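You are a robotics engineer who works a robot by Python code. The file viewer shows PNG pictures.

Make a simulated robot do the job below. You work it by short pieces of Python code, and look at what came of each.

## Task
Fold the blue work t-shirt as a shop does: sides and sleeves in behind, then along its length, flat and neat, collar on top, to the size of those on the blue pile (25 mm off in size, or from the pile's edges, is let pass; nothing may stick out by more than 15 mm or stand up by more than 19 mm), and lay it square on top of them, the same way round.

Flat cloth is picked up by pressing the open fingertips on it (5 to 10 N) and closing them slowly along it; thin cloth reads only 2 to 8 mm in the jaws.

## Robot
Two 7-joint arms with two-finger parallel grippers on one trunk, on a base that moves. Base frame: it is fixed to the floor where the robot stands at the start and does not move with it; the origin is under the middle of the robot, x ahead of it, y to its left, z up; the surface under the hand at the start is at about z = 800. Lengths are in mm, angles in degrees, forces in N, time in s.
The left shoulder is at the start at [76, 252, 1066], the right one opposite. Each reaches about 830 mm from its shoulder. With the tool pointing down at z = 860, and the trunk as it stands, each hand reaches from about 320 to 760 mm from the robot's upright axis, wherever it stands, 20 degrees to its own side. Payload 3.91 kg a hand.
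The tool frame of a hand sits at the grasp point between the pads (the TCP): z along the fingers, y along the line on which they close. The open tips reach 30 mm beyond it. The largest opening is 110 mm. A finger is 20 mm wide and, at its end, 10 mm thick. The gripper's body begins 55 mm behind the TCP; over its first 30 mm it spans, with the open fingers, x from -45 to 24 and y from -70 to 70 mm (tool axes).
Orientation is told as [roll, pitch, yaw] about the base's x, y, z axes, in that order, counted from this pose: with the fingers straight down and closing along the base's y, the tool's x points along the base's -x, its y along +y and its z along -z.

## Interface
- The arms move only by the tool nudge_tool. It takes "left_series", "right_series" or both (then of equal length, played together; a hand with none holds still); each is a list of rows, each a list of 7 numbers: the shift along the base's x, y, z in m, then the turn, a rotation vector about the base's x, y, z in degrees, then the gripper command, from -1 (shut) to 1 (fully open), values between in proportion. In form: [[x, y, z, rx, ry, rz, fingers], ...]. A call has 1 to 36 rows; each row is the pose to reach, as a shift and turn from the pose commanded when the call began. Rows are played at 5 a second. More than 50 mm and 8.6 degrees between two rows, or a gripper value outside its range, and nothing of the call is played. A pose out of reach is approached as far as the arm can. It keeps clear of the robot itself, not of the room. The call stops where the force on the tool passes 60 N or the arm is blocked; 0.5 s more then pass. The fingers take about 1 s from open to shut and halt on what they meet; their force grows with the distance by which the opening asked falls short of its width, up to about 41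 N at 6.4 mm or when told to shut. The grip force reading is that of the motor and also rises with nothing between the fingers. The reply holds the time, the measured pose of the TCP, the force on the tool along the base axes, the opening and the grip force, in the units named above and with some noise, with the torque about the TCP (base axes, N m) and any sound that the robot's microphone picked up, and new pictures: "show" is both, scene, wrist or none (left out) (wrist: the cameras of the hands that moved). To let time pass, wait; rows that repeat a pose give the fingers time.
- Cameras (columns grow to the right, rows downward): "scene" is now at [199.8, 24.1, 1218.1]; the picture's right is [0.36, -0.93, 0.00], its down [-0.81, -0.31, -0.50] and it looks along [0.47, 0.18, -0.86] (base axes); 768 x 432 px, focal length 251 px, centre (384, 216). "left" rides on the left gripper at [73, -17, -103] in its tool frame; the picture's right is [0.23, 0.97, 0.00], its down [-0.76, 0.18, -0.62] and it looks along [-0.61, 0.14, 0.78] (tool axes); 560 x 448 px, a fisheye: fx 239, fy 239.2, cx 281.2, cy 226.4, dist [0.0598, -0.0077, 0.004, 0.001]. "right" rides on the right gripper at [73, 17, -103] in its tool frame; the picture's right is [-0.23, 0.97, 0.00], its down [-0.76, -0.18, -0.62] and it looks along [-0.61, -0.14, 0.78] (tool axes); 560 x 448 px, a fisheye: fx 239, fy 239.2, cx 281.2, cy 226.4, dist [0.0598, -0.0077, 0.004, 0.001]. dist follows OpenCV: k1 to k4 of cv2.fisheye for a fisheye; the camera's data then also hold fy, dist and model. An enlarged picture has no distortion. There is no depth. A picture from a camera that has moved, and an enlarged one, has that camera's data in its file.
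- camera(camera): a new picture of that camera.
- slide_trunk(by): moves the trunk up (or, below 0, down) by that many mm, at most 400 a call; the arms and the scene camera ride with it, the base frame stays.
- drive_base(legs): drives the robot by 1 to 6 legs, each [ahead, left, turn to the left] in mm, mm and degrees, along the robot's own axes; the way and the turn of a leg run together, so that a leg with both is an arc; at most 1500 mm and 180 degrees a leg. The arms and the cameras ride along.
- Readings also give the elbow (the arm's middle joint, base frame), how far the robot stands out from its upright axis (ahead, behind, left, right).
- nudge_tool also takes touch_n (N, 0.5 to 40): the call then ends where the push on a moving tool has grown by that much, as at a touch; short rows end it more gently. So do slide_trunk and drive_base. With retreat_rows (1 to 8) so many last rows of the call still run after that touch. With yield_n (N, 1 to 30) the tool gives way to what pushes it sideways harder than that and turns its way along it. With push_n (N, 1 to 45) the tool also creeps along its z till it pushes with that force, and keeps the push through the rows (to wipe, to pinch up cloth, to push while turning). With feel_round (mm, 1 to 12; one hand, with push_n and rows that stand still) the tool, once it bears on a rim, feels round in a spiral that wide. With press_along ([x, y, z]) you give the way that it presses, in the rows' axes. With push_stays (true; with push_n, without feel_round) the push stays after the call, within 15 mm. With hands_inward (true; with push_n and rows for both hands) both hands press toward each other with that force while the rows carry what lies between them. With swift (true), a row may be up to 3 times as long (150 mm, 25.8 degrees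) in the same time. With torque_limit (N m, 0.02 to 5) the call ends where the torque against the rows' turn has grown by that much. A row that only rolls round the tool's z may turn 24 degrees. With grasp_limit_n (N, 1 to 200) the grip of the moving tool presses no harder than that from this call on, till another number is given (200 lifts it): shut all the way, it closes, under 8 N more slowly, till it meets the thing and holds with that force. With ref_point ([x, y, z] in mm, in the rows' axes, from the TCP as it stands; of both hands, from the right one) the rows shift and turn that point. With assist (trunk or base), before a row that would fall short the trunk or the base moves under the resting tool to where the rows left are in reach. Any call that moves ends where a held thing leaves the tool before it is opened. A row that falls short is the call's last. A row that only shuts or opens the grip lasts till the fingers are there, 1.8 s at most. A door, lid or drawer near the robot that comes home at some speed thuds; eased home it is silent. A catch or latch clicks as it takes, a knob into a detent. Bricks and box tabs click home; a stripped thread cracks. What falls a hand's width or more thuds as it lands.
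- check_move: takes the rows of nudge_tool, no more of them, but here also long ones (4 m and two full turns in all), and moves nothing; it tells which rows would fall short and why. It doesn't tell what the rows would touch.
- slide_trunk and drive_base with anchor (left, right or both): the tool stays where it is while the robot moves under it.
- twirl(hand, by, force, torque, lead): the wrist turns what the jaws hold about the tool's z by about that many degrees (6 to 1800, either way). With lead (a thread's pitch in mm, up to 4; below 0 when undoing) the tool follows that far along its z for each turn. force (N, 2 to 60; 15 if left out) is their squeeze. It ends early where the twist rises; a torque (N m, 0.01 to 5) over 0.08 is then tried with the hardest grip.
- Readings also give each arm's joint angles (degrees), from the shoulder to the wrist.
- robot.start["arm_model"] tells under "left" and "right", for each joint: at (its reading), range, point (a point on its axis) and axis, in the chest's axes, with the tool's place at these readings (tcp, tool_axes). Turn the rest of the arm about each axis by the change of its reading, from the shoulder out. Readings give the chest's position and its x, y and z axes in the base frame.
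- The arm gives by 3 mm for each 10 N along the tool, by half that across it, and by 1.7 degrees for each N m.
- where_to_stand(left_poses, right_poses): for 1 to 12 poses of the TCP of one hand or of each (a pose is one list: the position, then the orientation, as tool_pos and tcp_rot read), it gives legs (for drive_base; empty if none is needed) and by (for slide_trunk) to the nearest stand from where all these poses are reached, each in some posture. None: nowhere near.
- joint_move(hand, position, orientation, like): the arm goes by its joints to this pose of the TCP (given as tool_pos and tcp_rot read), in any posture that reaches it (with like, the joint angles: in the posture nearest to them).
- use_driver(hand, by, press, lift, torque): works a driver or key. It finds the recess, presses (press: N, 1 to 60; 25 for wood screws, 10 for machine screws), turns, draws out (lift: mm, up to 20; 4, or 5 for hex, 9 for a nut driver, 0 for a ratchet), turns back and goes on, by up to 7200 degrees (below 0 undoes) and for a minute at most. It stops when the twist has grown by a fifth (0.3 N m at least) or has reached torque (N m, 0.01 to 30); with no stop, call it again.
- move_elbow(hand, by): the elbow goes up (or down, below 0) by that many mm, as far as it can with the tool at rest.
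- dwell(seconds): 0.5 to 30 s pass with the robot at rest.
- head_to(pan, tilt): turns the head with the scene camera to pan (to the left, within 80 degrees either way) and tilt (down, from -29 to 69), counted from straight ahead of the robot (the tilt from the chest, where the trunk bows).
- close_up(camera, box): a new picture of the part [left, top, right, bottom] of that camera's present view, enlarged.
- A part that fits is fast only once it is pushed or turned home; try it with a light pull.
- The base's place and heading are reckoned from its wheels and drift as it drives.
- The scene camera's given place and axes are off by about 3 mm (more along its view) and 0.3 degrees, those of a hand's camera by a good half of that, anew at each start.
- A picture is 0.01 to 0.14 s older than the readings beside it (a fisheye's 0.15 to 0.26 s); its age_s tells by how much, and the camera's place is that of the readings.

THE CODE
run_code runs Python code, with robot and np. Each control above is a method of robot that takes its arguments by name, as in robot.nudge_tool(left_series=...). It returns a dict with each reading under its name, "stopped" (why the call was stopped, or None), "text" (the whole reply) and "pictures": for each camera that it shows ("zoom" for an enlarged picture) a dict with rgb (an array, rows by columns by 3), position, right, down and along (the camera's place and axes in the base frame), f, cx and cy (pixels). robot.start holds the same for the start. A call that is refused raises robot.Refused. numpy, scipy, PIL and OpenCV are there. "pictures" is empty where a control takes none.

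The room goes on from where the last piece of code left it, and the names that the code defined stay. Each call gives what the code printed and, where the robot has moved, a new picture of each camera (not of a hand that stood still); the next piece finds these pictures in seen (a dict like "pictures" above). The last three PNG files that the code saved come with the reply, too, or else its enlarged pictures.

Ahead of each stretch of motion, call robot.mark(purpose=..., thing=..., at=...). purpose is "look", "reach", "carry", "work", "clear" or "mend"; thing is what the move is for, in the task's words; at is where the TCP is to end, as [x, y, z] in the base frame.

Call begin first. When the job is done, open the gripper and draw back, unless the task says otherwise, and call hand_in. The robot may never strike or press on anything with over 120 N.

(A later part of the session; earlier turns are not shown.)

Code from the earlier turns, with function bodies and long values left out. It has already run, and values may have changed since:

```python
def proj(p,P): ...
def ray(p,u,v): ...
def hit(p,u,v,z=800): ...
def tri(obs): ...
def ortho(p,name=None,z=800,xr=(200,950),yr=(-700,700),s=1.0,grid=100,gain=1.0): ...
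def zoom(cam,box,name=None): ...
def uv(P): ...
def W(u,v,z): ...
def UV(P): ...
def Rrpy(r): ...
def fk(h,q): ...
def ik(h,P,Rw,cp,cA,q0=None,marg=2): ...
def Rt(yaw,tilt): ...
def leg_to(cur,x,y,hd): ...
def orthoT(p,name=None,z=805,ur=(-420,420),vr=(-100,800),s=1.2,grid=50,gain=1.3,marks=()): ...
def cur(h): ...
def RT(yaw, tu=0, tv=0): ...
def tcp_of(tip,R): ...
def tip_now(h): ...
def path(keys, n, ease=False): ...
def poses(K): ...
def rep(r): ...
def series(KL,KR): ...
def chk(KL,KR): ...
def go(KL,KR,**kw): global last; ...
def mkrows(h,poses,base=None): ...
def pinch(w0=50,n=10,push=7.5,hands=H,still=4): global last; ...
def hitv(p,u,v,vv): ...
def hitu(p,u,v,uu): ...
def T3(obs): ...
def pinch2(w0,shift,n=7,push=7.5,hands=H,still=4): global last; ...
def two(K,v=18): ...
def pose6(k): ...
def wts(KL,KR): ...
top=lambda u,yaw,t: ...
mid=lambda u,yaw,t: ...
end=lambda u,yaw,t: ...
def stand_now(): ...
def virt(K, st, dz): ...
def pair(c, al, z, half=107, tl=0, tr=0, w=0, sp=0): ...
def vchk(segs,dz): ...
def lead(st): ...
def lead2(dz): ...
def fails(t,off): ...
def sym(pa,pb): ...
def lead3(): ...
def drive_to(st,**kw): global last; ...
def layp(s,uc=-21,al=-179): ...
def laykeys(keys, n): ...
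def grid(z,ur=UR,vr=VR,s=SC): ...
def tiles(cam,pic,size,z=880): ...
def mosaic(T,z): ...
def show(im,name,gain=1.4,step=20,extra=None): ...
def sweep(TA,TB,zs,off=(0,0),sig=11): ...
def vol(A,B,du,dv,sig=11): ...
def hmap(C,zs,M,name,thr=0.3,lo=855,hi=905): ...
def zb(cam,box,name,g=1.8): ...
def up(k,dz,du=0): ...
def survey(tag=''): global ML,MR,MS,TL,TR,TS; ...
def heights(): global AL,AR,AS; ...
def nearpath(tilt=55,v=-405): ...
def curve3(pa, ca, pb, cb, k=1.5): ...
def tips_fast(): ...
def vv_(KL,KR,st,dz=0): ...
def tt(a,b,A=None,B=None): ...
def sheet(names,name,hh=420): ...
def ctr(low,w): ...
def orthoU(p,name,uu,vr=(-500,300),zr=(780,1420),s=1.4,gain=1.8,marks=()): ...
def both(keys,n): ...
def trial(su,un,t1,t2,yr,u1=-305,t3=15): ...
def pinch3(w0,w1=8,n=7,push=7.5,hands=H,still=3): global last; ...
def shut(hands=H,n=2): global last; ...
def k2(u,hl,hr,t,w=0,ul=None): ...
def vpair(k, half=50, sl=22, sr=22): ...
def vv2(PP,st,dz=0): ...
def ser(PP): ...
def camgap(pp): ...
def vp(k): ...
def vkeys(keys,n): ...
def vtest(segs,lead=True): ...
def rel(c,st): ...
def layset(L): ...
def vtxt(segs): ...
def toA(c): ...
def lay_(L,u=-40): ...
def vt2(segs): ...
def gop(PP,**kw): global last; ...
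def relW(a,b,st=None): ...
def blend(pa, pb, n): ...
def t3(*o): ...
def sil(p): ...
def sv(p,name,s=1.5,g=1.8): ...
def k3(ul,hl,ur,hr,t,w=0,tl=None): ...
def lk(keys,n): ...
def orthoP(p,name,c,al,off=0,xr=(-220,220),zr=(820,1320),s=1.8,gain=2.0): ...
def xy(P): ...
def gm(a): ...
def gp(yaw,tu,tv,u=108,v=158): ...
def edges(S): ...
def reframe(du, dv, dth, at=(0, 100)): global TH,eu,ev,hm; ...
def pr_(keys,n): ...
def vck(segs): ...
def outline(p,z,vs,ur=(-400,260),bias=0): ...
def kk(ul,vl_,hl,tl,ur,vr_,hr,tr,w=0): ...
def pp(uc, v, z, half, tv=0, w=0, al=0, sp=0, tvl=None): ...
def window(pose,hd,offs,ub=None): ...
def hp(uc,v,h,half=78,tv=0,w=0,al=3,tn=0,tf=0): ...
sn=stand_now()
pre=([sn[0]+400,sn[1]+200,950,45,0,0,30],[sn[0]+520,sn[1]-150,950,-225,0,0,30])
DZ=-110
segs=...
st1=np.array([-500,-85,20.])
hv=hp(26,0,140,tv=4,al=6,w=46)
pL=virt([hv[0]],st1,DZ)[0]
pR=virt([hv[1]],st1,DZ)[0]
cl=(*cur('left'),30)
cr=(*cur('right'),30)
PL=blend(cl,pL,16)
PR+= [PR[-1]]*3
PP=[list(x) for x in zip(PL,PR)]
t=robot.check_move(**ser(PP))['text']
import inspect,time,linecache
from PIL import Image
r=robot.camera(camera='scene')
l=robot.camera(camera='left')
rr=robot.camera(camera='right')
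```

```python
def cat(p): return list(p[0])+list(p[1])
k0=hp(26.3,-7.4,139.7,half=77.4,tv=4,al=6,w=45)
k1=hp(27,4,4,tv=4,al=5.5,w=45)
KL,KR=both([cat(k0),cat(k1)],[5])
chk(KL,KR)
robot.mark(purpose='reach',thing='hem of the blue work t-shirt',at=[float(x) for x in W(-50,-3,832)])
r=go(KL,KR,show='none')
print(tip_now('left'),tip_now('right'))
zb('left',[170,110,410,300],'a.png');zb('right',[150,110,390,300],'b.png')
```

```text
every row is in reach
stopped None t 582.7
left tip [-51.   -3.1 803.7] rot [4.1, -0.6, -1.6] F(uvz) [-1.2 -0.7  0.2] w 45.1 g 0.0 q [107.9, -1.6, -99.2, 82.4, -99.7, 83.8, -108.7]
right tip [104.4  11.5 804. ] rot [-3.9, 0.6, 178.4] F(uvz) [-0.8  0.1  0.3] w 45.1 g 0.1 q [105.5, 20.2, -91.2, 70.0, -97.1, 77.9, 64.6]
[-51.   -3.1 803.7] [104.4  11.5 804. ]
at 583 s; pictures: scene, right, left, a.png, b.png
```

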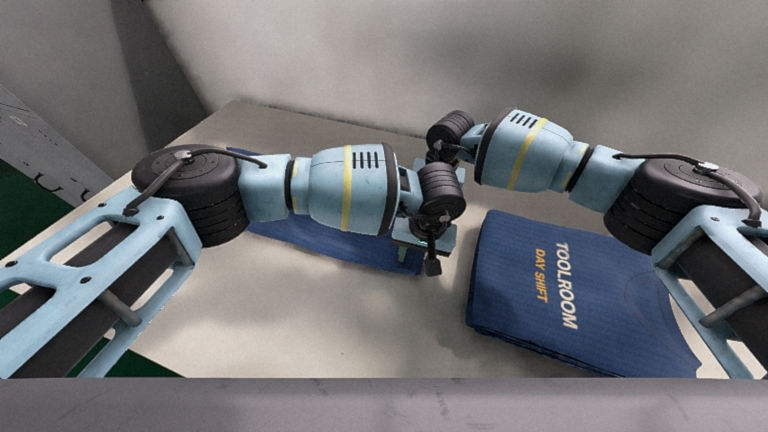

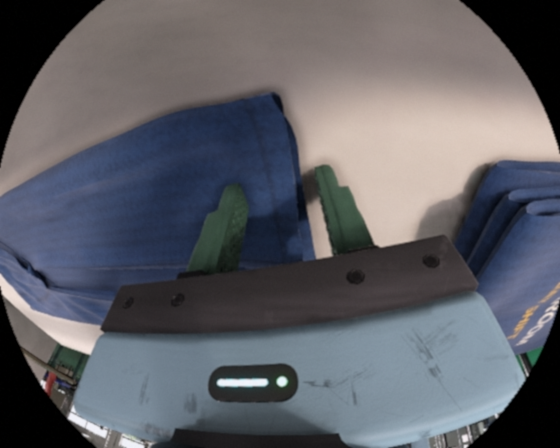

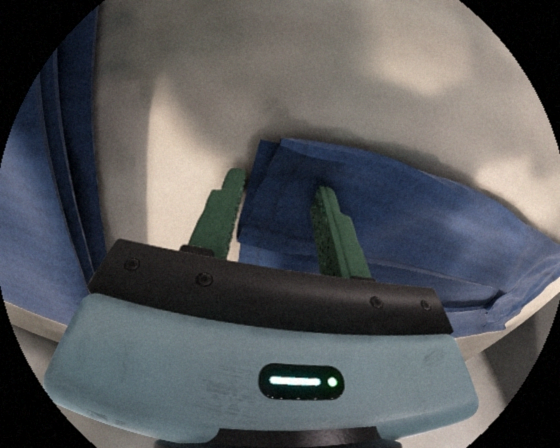

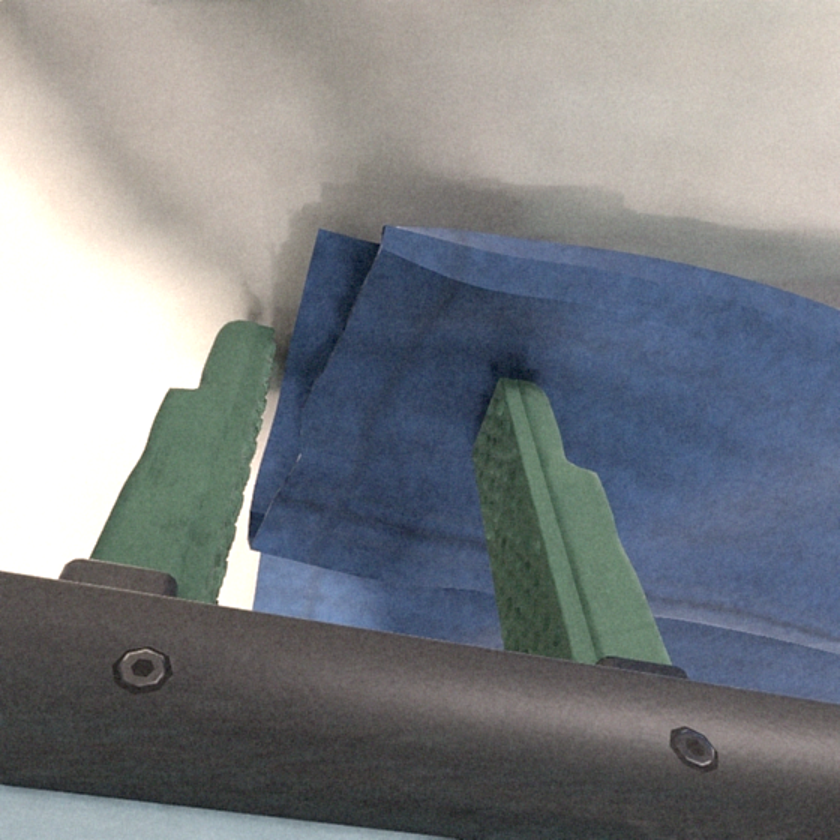

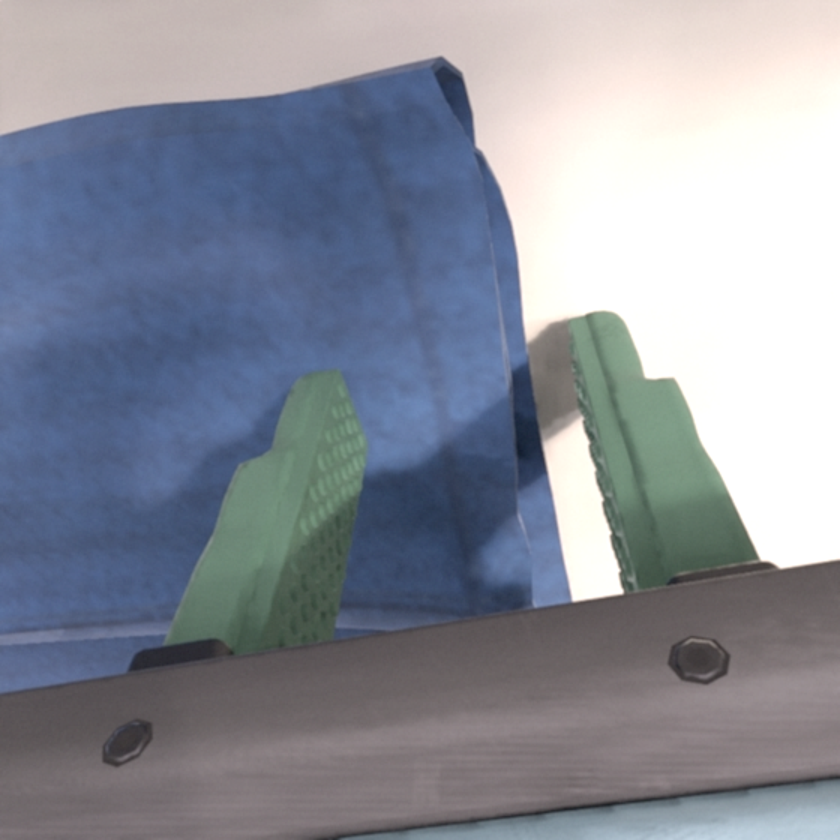

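```python
robot.mark(purpose='work',thing='hem of the blue work t-shirt',at=[float(x) for x in W(-50,-3,830)])
pinch3(45)
shut()
zb('left',[170,110,410,300],'a.png');zb('right',[150,110,390,300],'b.png')
```

```text
stopped None t 585.3
left tip [-50.7  -2.8 802.3] rot [4.3, -0.6, -1.7] F(uvz) [-0.8  0.9  8. ] w 9.4 g 9.0 q [107.8, -1.8, -99.4, 82.0, -99.8, 83.7, -109.0]
right tip [104.5  13.6 801.4] rot [-4.2, 0.3, 178.6] F(uvz) [-0.9  1.7  7.4] w 8.7 g 5.0 q [105.1, 19.8, -91.0, 68.9, -96.9, 77.5, 63.8]
stopped None t 590.8
left tip [-50.5  -3.2 802.5] rot [4.2, -0.4, -1.6] F(uvz) [-0.9 -0.5  9.3] w 4.9 g 26.6 q [107.7, -1.8, -99.2, 81.7, -99.5, 83.8, -109.2]
right tip [104.7  13.3 801.4] rot [-4.2, 0.4, 178.6] F(uvz) [-1.2  1.8  7. ] w 8.7 g 5.2 q [105.1, 19.8, -91.0, 68.9, -96.9, 77.5, 63.8]
at 591 s; pictures: scene, right, left, a.png, b.png
```

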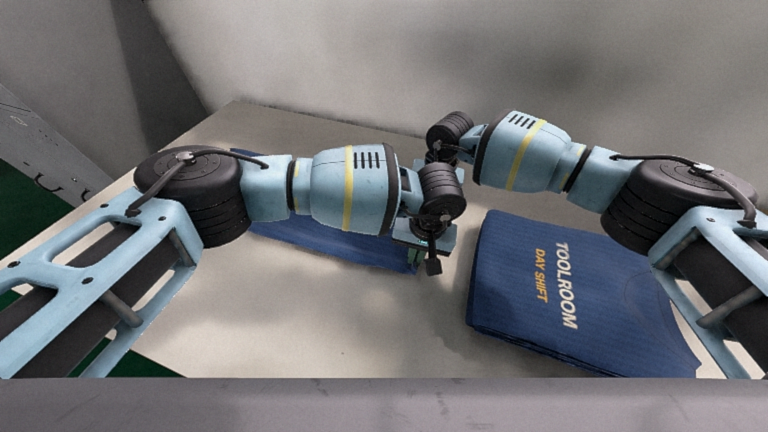

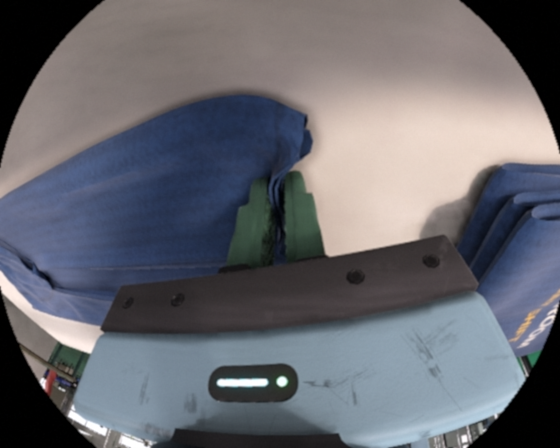

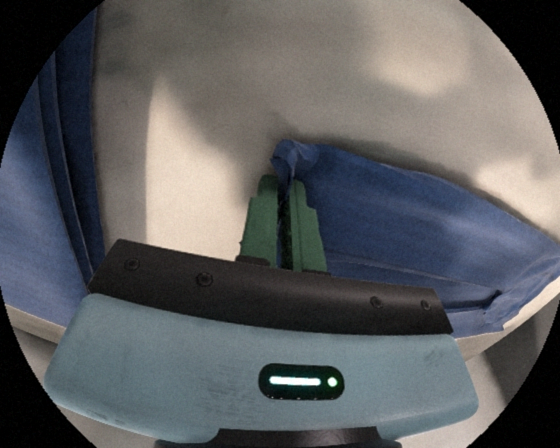

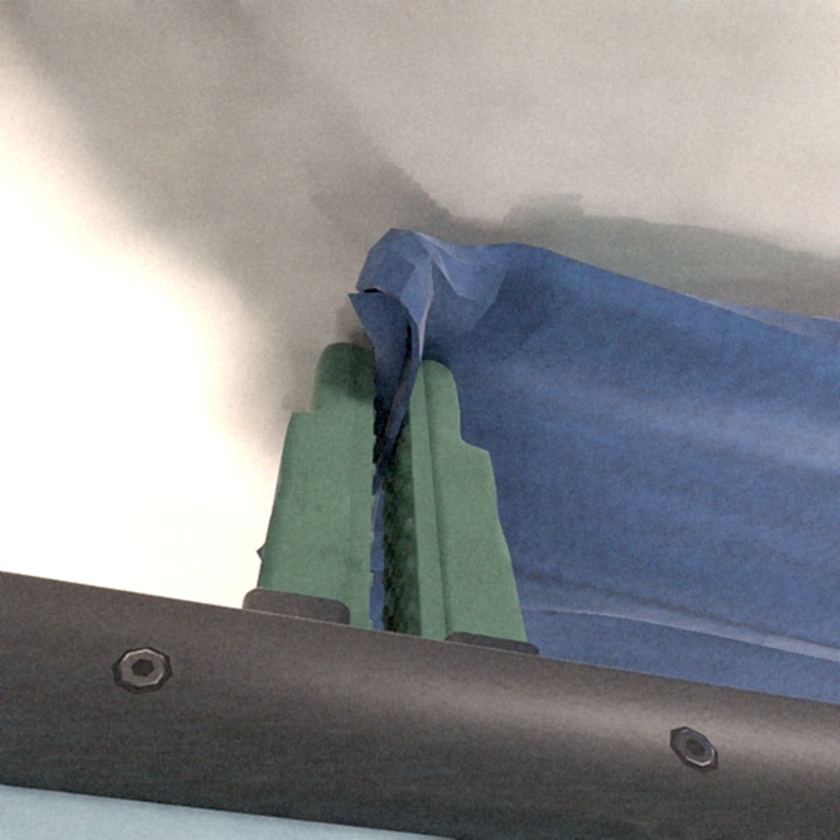

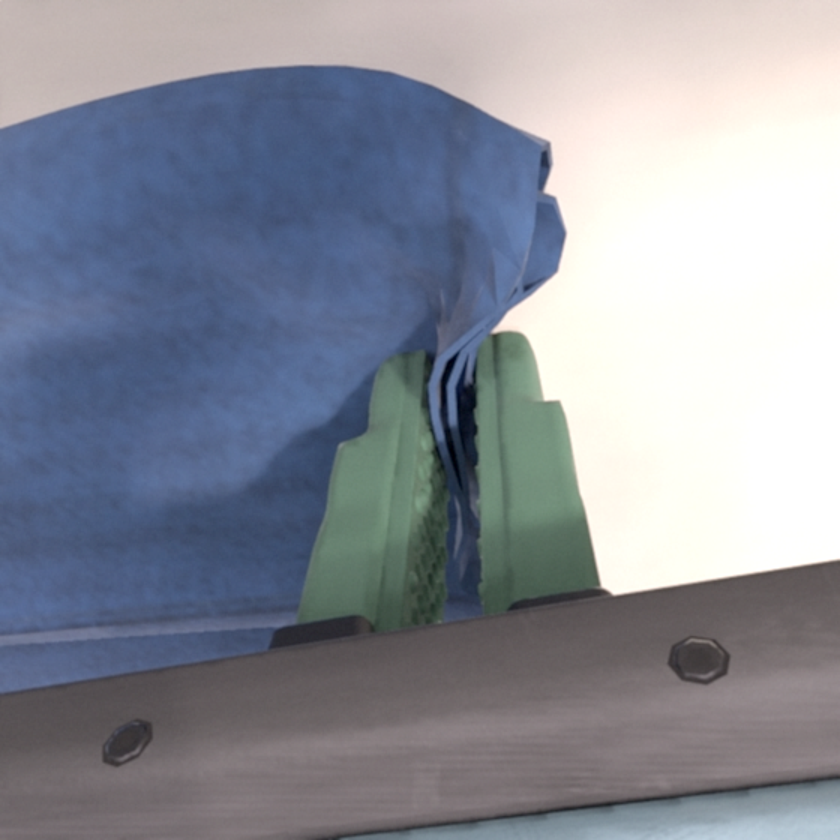

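```python
k0=hp(27,5,2,tv=4,al=5.7,w=0)
k1=hp(26,18,40,tv=2,al=5.5,w=0,tf=2)
k2=hp(24,45,95,al=5,tf=5)
KL,KR=both([cat(k0),cat(k0),cat(k1),cat(k2)],[2,3,3])
robot.mark(purpose='work',thing='hem of the blue work t-shirt',at=[float(x) for x in W(-54,38,925)])
r=go(KL,KR,show='none',grasp_limit_n=200)
zb('left',[130,90,450,330],'a.png');zb('right',[110,90,430,330],'b.png')
```

```text
stopped None t 592.9
left tip [-54.3  38.7 891.6] rot [0.0, 0.3, -2.1] F(uvz) [-1.1 -0.4  0.3] w 4.8 g 26.0 q [114.6, 8.4, -91.6, 91.6, -92.0, 88.3, -111.7]
right tip [101.5  51.5 890.6] rot [0.7, 5.0, 177.5] F(uvz) [-0.7  0.6 -0.1] w 4.3 g 33.4 q [114.1, 13.1, -90.2, 68.1, -97.1, 87.2, 70.5]
at 593 s; pictures: scene, right, left, a.png, b.png
```

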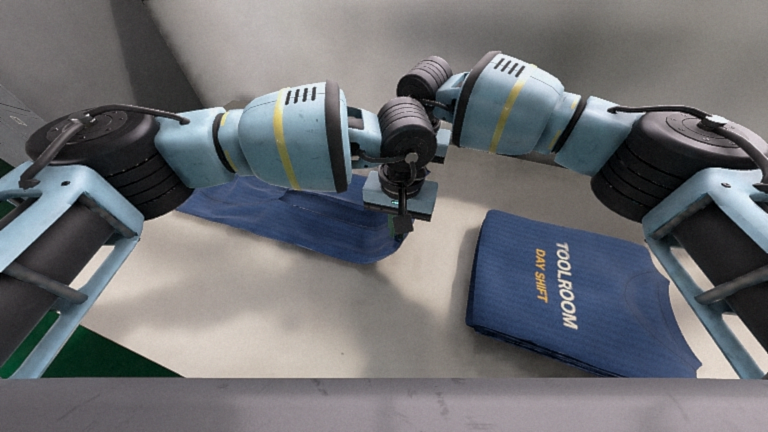

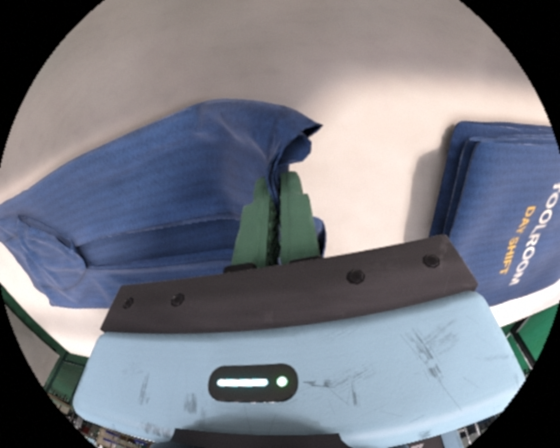

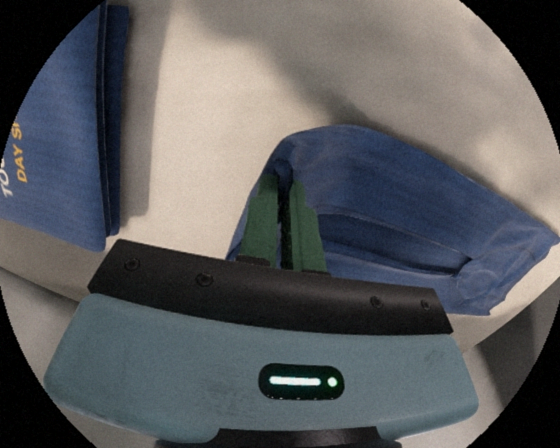

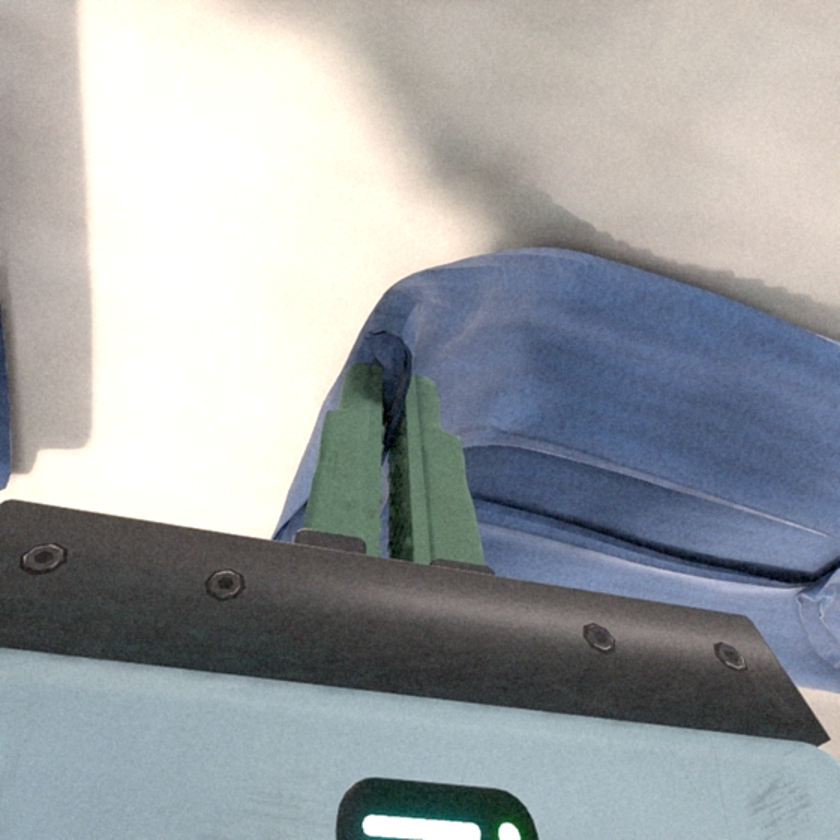

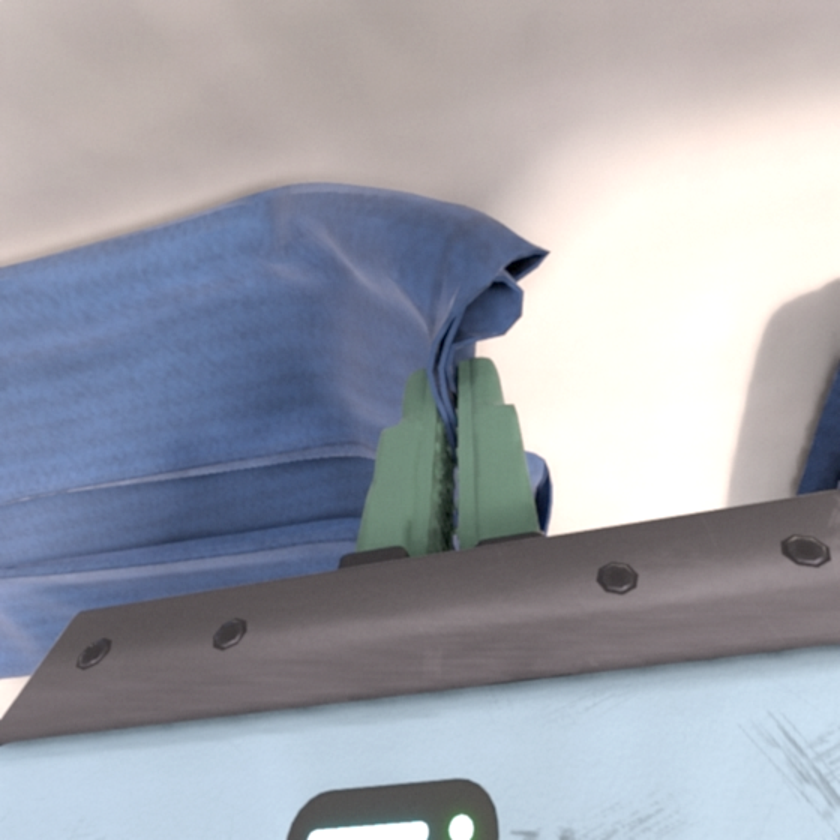

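```python
robot.mark(purpose='work',thing='hem of the blue work t-shirt',at=[float(x) for x in W(-66,405,1055)])
s=stand_now()
drive_to([s[0],s[1]+85,20])
def keys_now(tvs=0,al=5,tf=5,w=0):
    a=tip_now('left');b=tip_now('right'); return (a+b)/2
c=keys_now(); print(c)
k0=hp(c[0],c[1],95,al=5,tf=5); k1=hp(c[0]-4,c[1],225,al=5,tf=5)
KL,KR=both([cat(k0),cat(k1)],[6]); chk(KL,KR)
r=go(KL,KR,show='none')
s=stand_now()
drive_to([s[0]-2,s[1]+285,20])
print(keys_now())
```

```text
leg [29.1 79.9 -0. ]
stopped None t 595.0
left tip [-54.2 124.5 891.5] rot [-0.4, 0.2, -2.0] F(uvz) [-0.9 -0.5  0.3] w 4.8 g 26.1 q [114.5, 8.7, -91.5, 91.8, -92.0, 88.0, -111.7]
right tip [101.4 136.5 890.9] rot [0.7, 5.0, 177.6] F(uvz) [-0.6  0.4  0. ] w 4.3 g 33.3 q [114.1, 13.2, -90.2, 68.3, -97.1, 87.2, 70.6]
stand [-496.5   -6.8   20. ]
[ 23.6 130.5 891.2]
every row is in reach
stopped None t 596.7
left tip [ -58.4  123.4 1025.6] rot [0.3, -0.1, -1.9] F(uvz) [-1.1 -0.3  0.1] w 4.8 g 26.1 q [125.8, 7.6, -82.1, 89.6, -81.2, 99.4, -111.4]
right tip [  97.1  137.6 1025.1] rot [0.6, 5.0, 178.1] F(uvz) [-0.7  0.   0.3] w 4.3 g 33.6 q [125.3, 11.9, -84.4, 65.7, -90.4, 98.9, 68.6]
leg [ 95.7 268.5  -0. ]
stopped None t 600.1
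left tip [ -61.2  412.5 1025.5] rot [-0.1, -0.2, -2.3] F(uvz) [-1.1 -0.6  0.2] w 4.8 g 26.3 q [125.6, 7.8, -81.9, 89.8, -81.3, 99.1, -112.0]
right tip [  94.4  426.7 1025.1] rot [0.6, 5.0, 178.2] F(uvz) [-0.7  0.3  0. ] w 4.3 g 32.7 q [125.3, 11.9, -84.4, 65.7, -90.4, 98.9, 68.6]
stand [-499.6  282.    19.9]
[  16.6  419.6 1025.3]
at 600 s; pictures: scene, right, left
```

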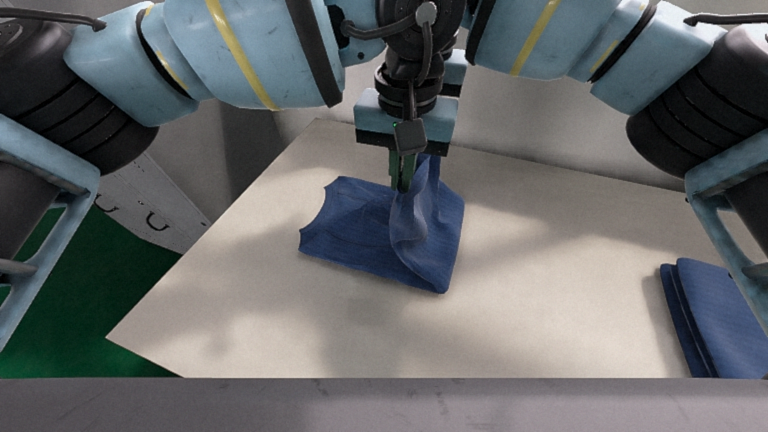

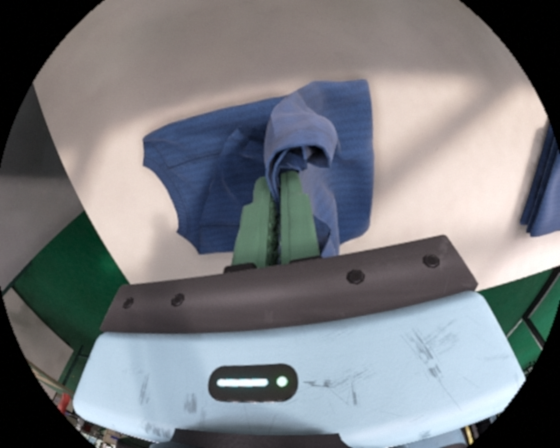

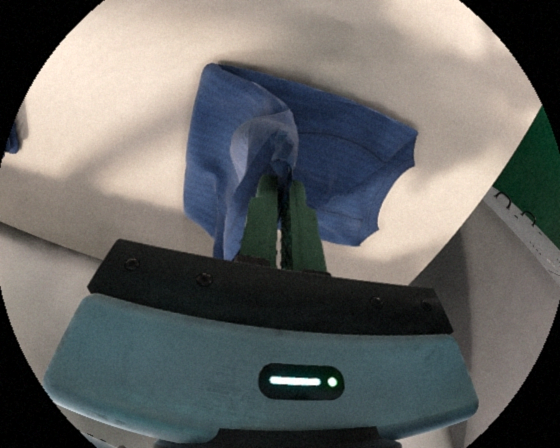

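```python
drive_to([-494,455,13],anchor='both')
P={c:robot.camera(camera=c)['pictures'][c] for c in ('scene','left','right')}
ims=[orthoT(P[c],None,z=806,ur=(-200,220),vr=(230,730),s=1.3) for c in ('scene','left','right')]
Wd=sum(i.width for i in ims); I=Image.new('RGB',(Wd,ims[0].height)); x=0
for i in ims: I.paste(i,(x,0)); x+=i.width
I.save('o.png')
```

```text
leg [ 54.4 164.4  -6.9]
stopped None t 605.0
left tip [ -60.7  411.7 1025.1] rot [-0.4, -0.2, -2.6] F(uvz) [-0.8 -0.   0.3] w 4.8 g 25.7 q [127.2, -10.3, -82.2, 77.6, -81.4, 97.5, -99.4]
right tip [  94.5  425.9 1025.2] rot [0.4, 5.0, 178.0] F(uvz) [-0.5  0.6  0. ] w 4.3 g 33.3 q [124.3, 30.5, -82.5, 86.8, -88.9, 99.9, 64.5]
stand [-493.1  454.8   13.3]
at 605 s; pictures: scene, o.png
```

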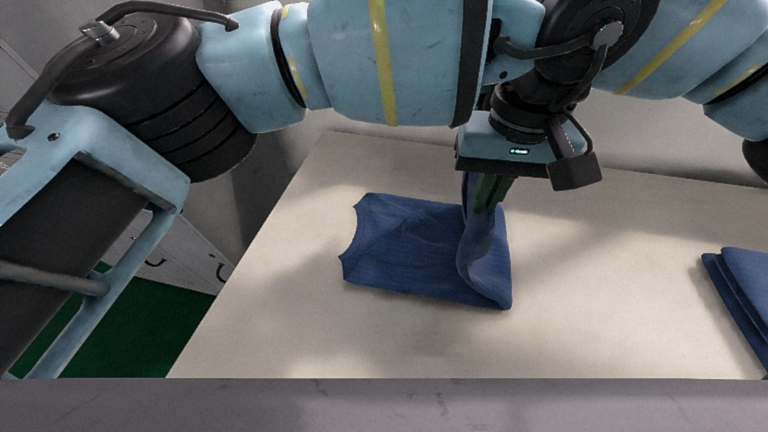

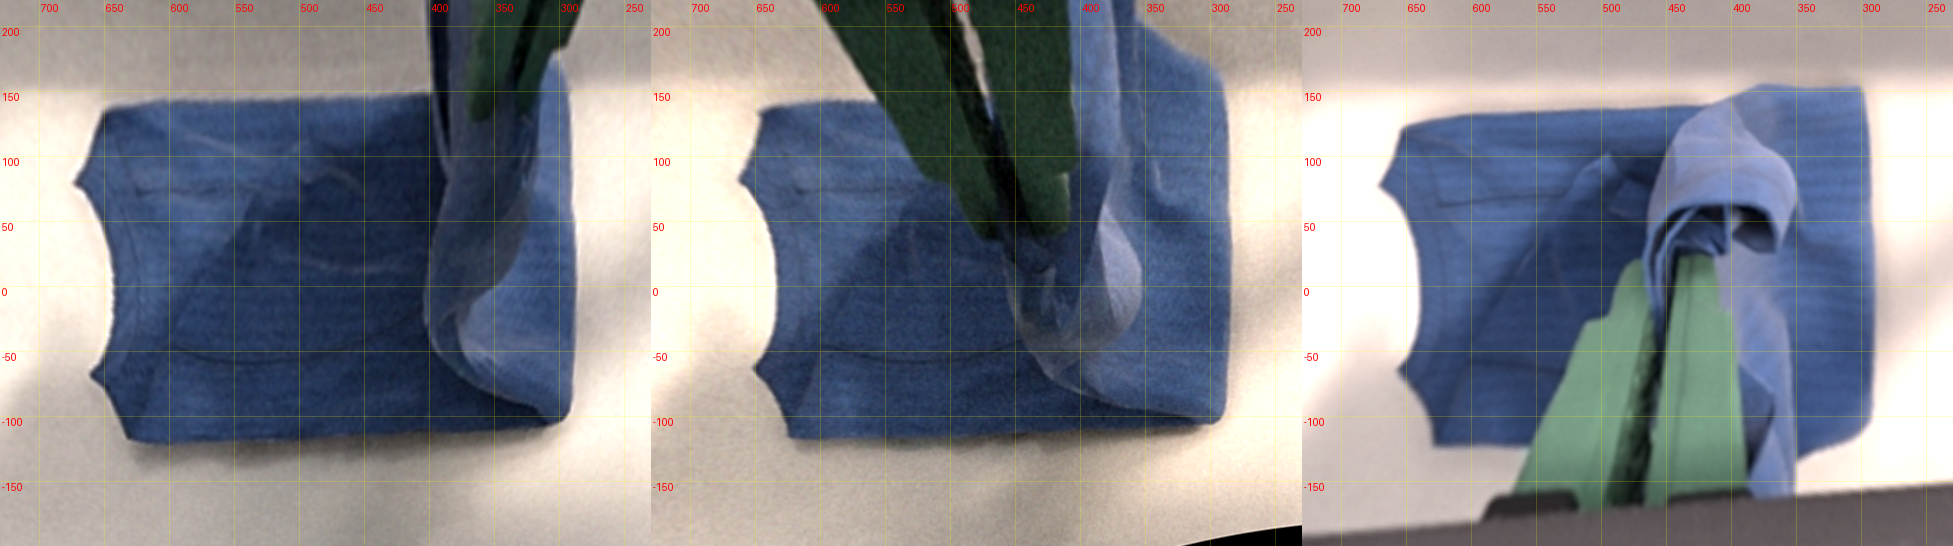

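```python
robot.mark(purpose='work',thing='hem of the blue work t-shirt',at=[float(x) for x in W(-77,606,842)])
c=keys_now()
k0=hp(c[0],c[1],225,al=5,tf=5); k1=hp(8,470,178,tv=-8,tf=7,al=5); k2=hp(4,525,130,tv=-14,tf=9,al=5)
KL,KR=both([cat(k0),cat(k1),cat(k2)],[4,4]); t=chk(KL,KR)
r=go(KL,KR,show='none')
drive_to([-497,615,16],anchor='both')
c=keys_now(); print(c)
k0=hp(c[0],c[1],c[2]-800,tv=-14,tf=9,al=5); k1=hp(2,585,65,tv=-20,tf=5,al=5); k2=hp(0,622,16,tv=-22,tf=2,al=5)
KL,KR=both([cat(k0),cat(k1),cat(k2)],[5,5]); t=chk(KL,KR)
if 'every row' in t: r=go(KL,KR,show='none')
def look3(z=810,ur=(-200,220),vr=(250,730),s=1.35,name='o.png',marks=()):
    global P
    P={c:robot.camera(camera=c)['pictures'][c] for c in ('scene','left','right')}
    ims=[orthoT(P[c],None,z=z,ur=ur,vr=vr,s=s,marks=marks) for c in ('scene','left','right')]
    Wd=sum(i.width for i in ims); I=Image.new('RGB',(Wd,ims[0].height)); x=0
    for i in ims: I.paste(i,(x,0)); x+=i.width
    I.save(name); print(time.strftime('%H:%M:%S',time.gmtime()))
look3()
```

```text
every row is in reach
stopped None t 607.1
left tip [-74.3 518.2 930. ] rot [-13.7, 1.5, -2.5] F(uvz) [-1.4  0.   0.6] w 4.8 g 25.3 q [112.2, 16.8, -83.6, 103.8, -88.8, 82.8, -101.8]
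right tip [ 82.4 531.1 930.1] rot [14.7, 7.9, 178.9] F(uvz) [-1.   0.4  0.4] w 4.2 g 33.3 q [119.1, 6.8, -92.8, 71.1, -99.2, 99.8, 71.3]
leg [ 36.8 155.9   2.7]
stopped stopped in leg 1: the robot was blocked (the scanner: something stands in the base's way); the commanded pose is now the measured one t 612.6
left tip [-74.8 521.2 929.7] rot [-14.2, 1.0, -2.2] F(uvz) [-1.4 -0.1  0.4] w 4.8 g 25.7 q [112.7, -1.3, -84.6, 91.3, -91.2, 81.7, -97.6]
right tip [ 80.3 535.2 929.6] rot [14.6, 7.6, 179.0] F(uvz) [-0.8  0.6  0.3] w 4.2 g 33.2 q [119.2, 26.8, -92.5, 91.2, -99.4, 100.3, 73.2]
stand [-497.5  556.3   14.8]
[  2.7 528.2 929.7]
every row is in reach
stopped None t 615.5
left tip [-77.8 615.1 816. ] rot [-21.9, 1.8, -2.5] F(uvz) [-1.7 -0.4  1.1] w 4.8 g 25.3 q [98.9, 18.1, -89.0, 100.5, -98.7, 68.3, -109.3]
right tip [ 77.9 629.9 816.5] rot [22.0, 0.1, 178.0] F(uvz) [-0.7  0.1  0.9] w 4.2 g 32.8 q [108.4, 0.8, -98.3, 55.1, -101.5, 98.3, 65.2]
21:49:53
at 616 s; pictures: scene, right, left, o.png
```

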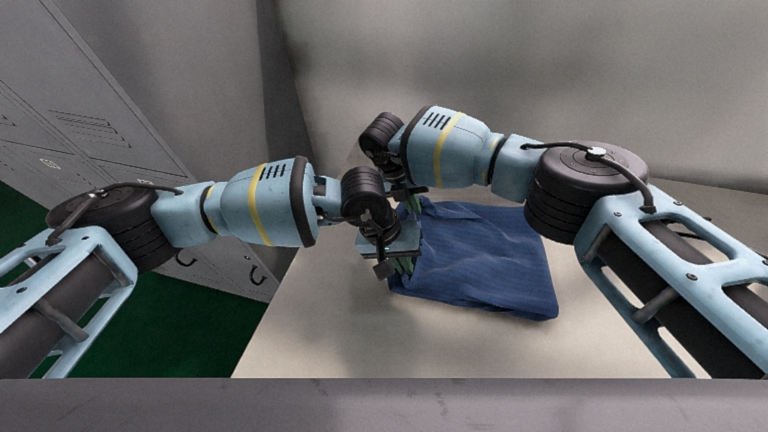

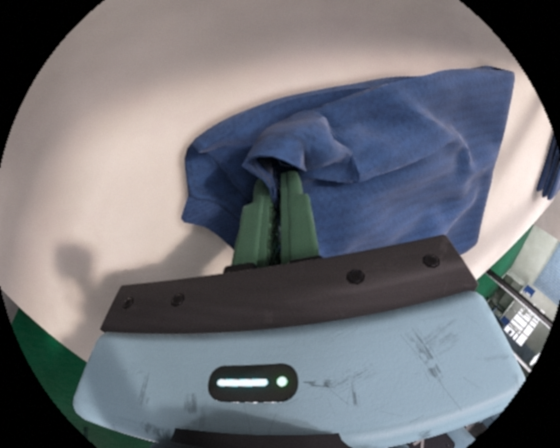

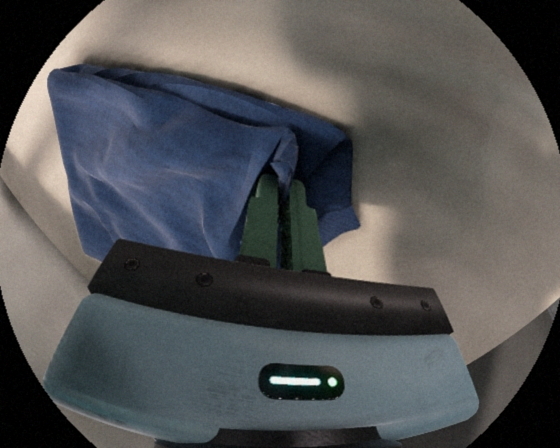

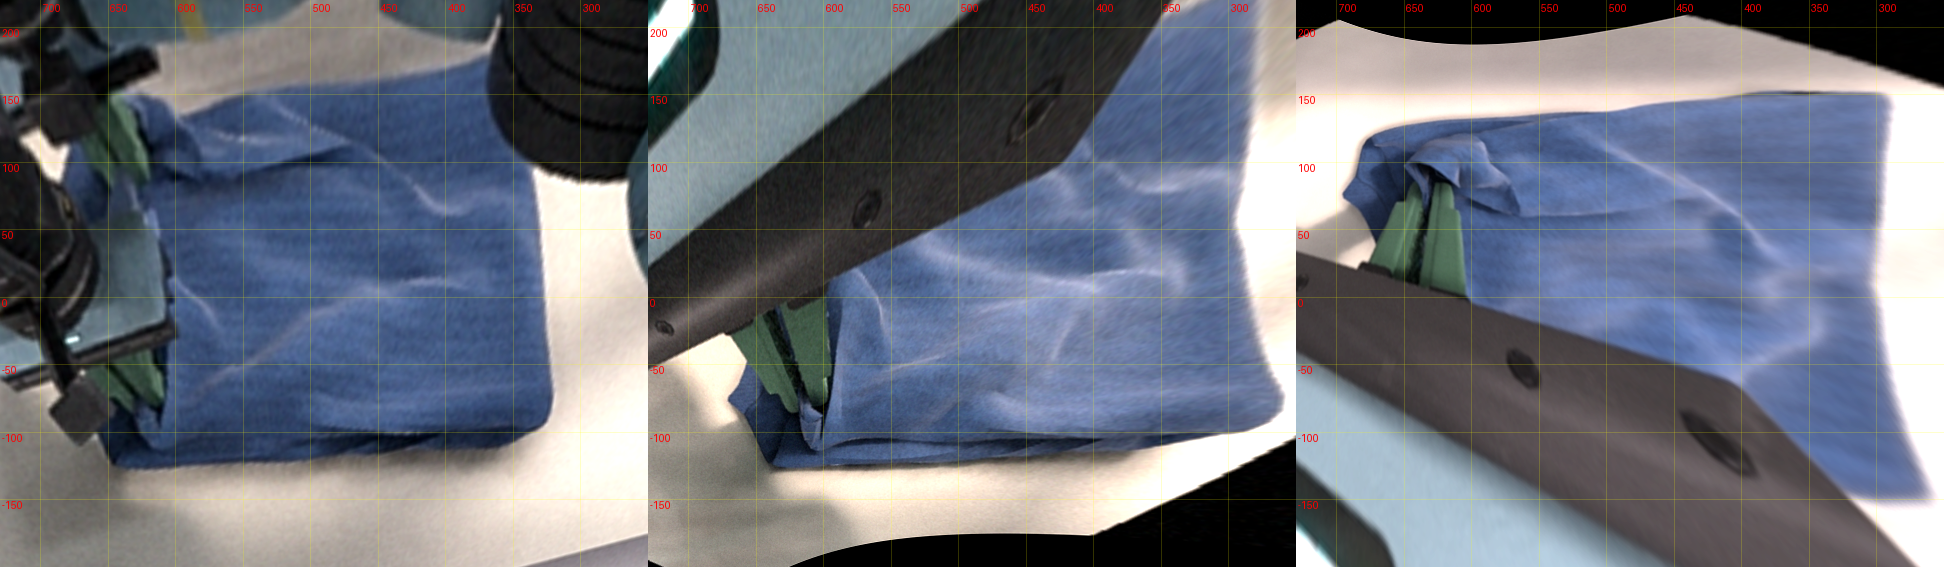

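```python
k0=hp(0,622.5,16,tv=-22,tf=2,al=5.4); k1=hp(0,646,14,tv=-22,tf=4,al=7,half=80); k2=hp(0,648,9,tv=-22,tf=4,al=7,half=80)
k3=hp(0,650,12,tv=-20,tf=4,al=7,half=80,w=26); k4=hp(1,668,36,tv=-16,tf=6,al=7,half=82,w=30); k5=hp(2,655,95,tv=-12,tf=8,al=7,half=88,w=30)
KL,KR=both([cat(k) for k in (k0,k1,k2,k3,k4,k5)],[3,1,3,3,3]); t=chk(KL,KR)
if 'every row' in t:
    r=go(KL[:4],KR[:4],show='none')
    robot.mark(purpose='clear',thing='hem of the blue work t-shirt',at=[float(x) for x in W(-85,644,925)])
    r=go(KL[4:],KR[4:],show='none')
    look3()
    zb('scene',[330,150,590,350],'z.png')
```

```text
every row is in reach
stopped None t 616.7
left tip [-79.5 638.4 809.4] rot [-22.1, 2.5, -0.8] F(uvz) [-1.5 -0.9  2.7] w 4.8 g 25.8 q [98.0, 21.8, -88.9, 101.8, -98.5, 67.7, -109.9]
right tip [ 79.8 657.6 810.5] rot [22.5, 1.2, 179.8] F(uvz) [-1.3 -0.5  5. ] w 4.4 g 33.7 q [107.6, -5.8, -99.2, 46.1, -102.8, 97.0, 61.5]
stopped None t 619.4
left tip [-85.8 644.4 894.4] rot [-11.7, 1.4, 0.2] F(uvz) [-1.   0.1  0.4] w 30.6 g 0.1 q [109.3, 17.9, -86.2, 105.4, -93.0, 82.0, -100.5]
right tip [ 90.  665.8 893.7] rot [13.1, 6.6, -179.4] F(uvz) [-0.7  0.8  0.2] w 30.3 g 0.0 q [115.2, 3.9, -93.1, 63.6, -101.2, 96.0, 67.5]
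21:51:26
at 619 s; pictures: scene, right, left, o.png, z.png
```

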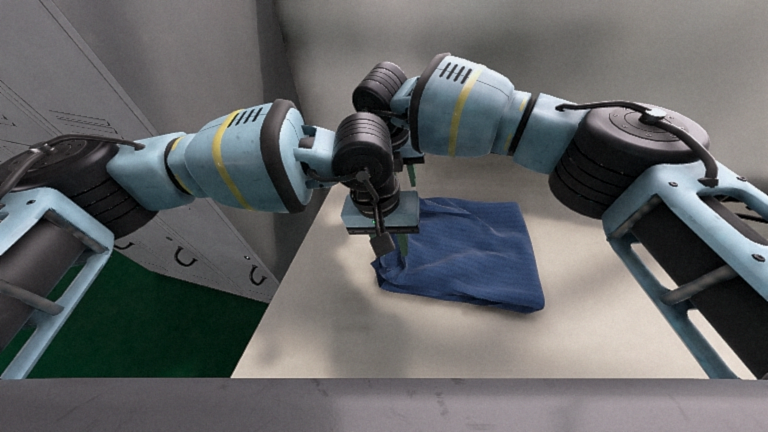

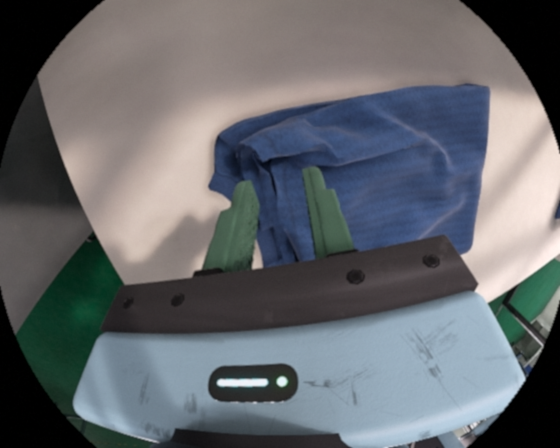

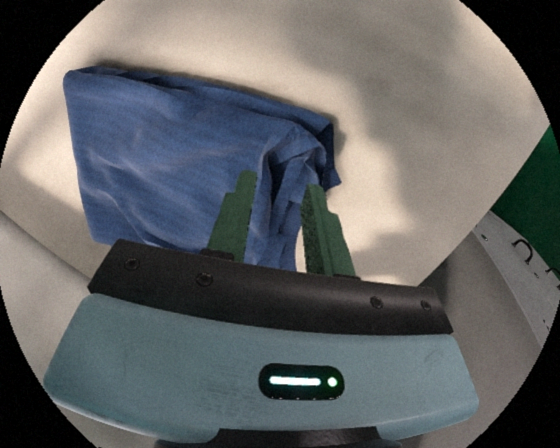

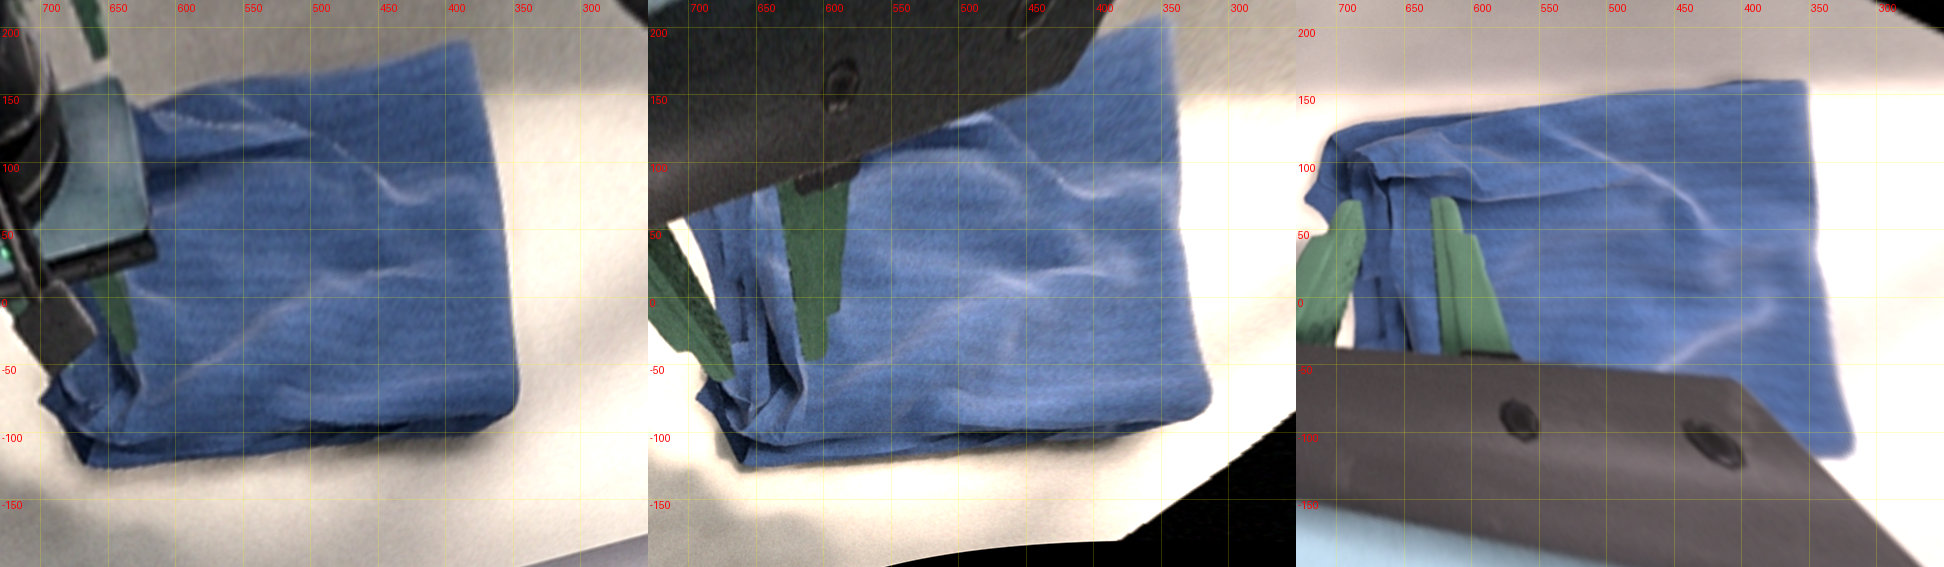

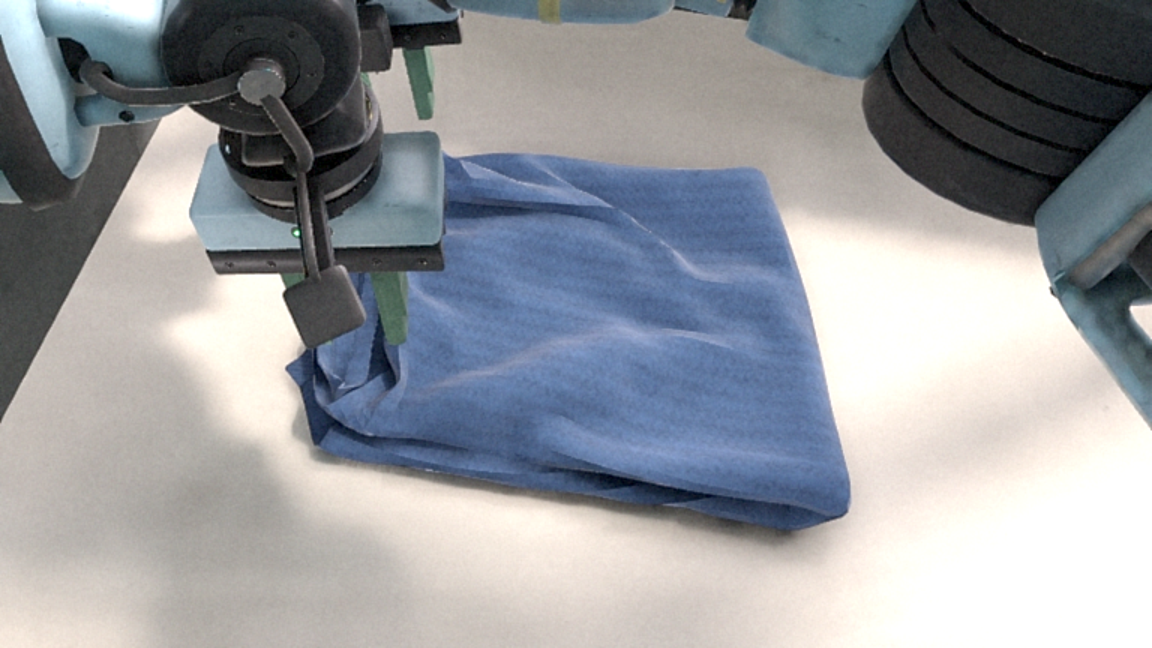

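```python
zb('left',[220,90,380,280],'a.png',2.0);zb('right',[190,90,400,280],'b.png',1.9)
print(stand_now())
for nm,pp_ in (('left',P['left']),('right',P['right'])): print(nm,UV(pp_['position']))
```

```text
[-497.6  556.3   14.8]
left [-156.5  646.1 1030.4]
right [ 143.9  687.1 1034.2]
at 619 s; pictures: a.png, b.png
```

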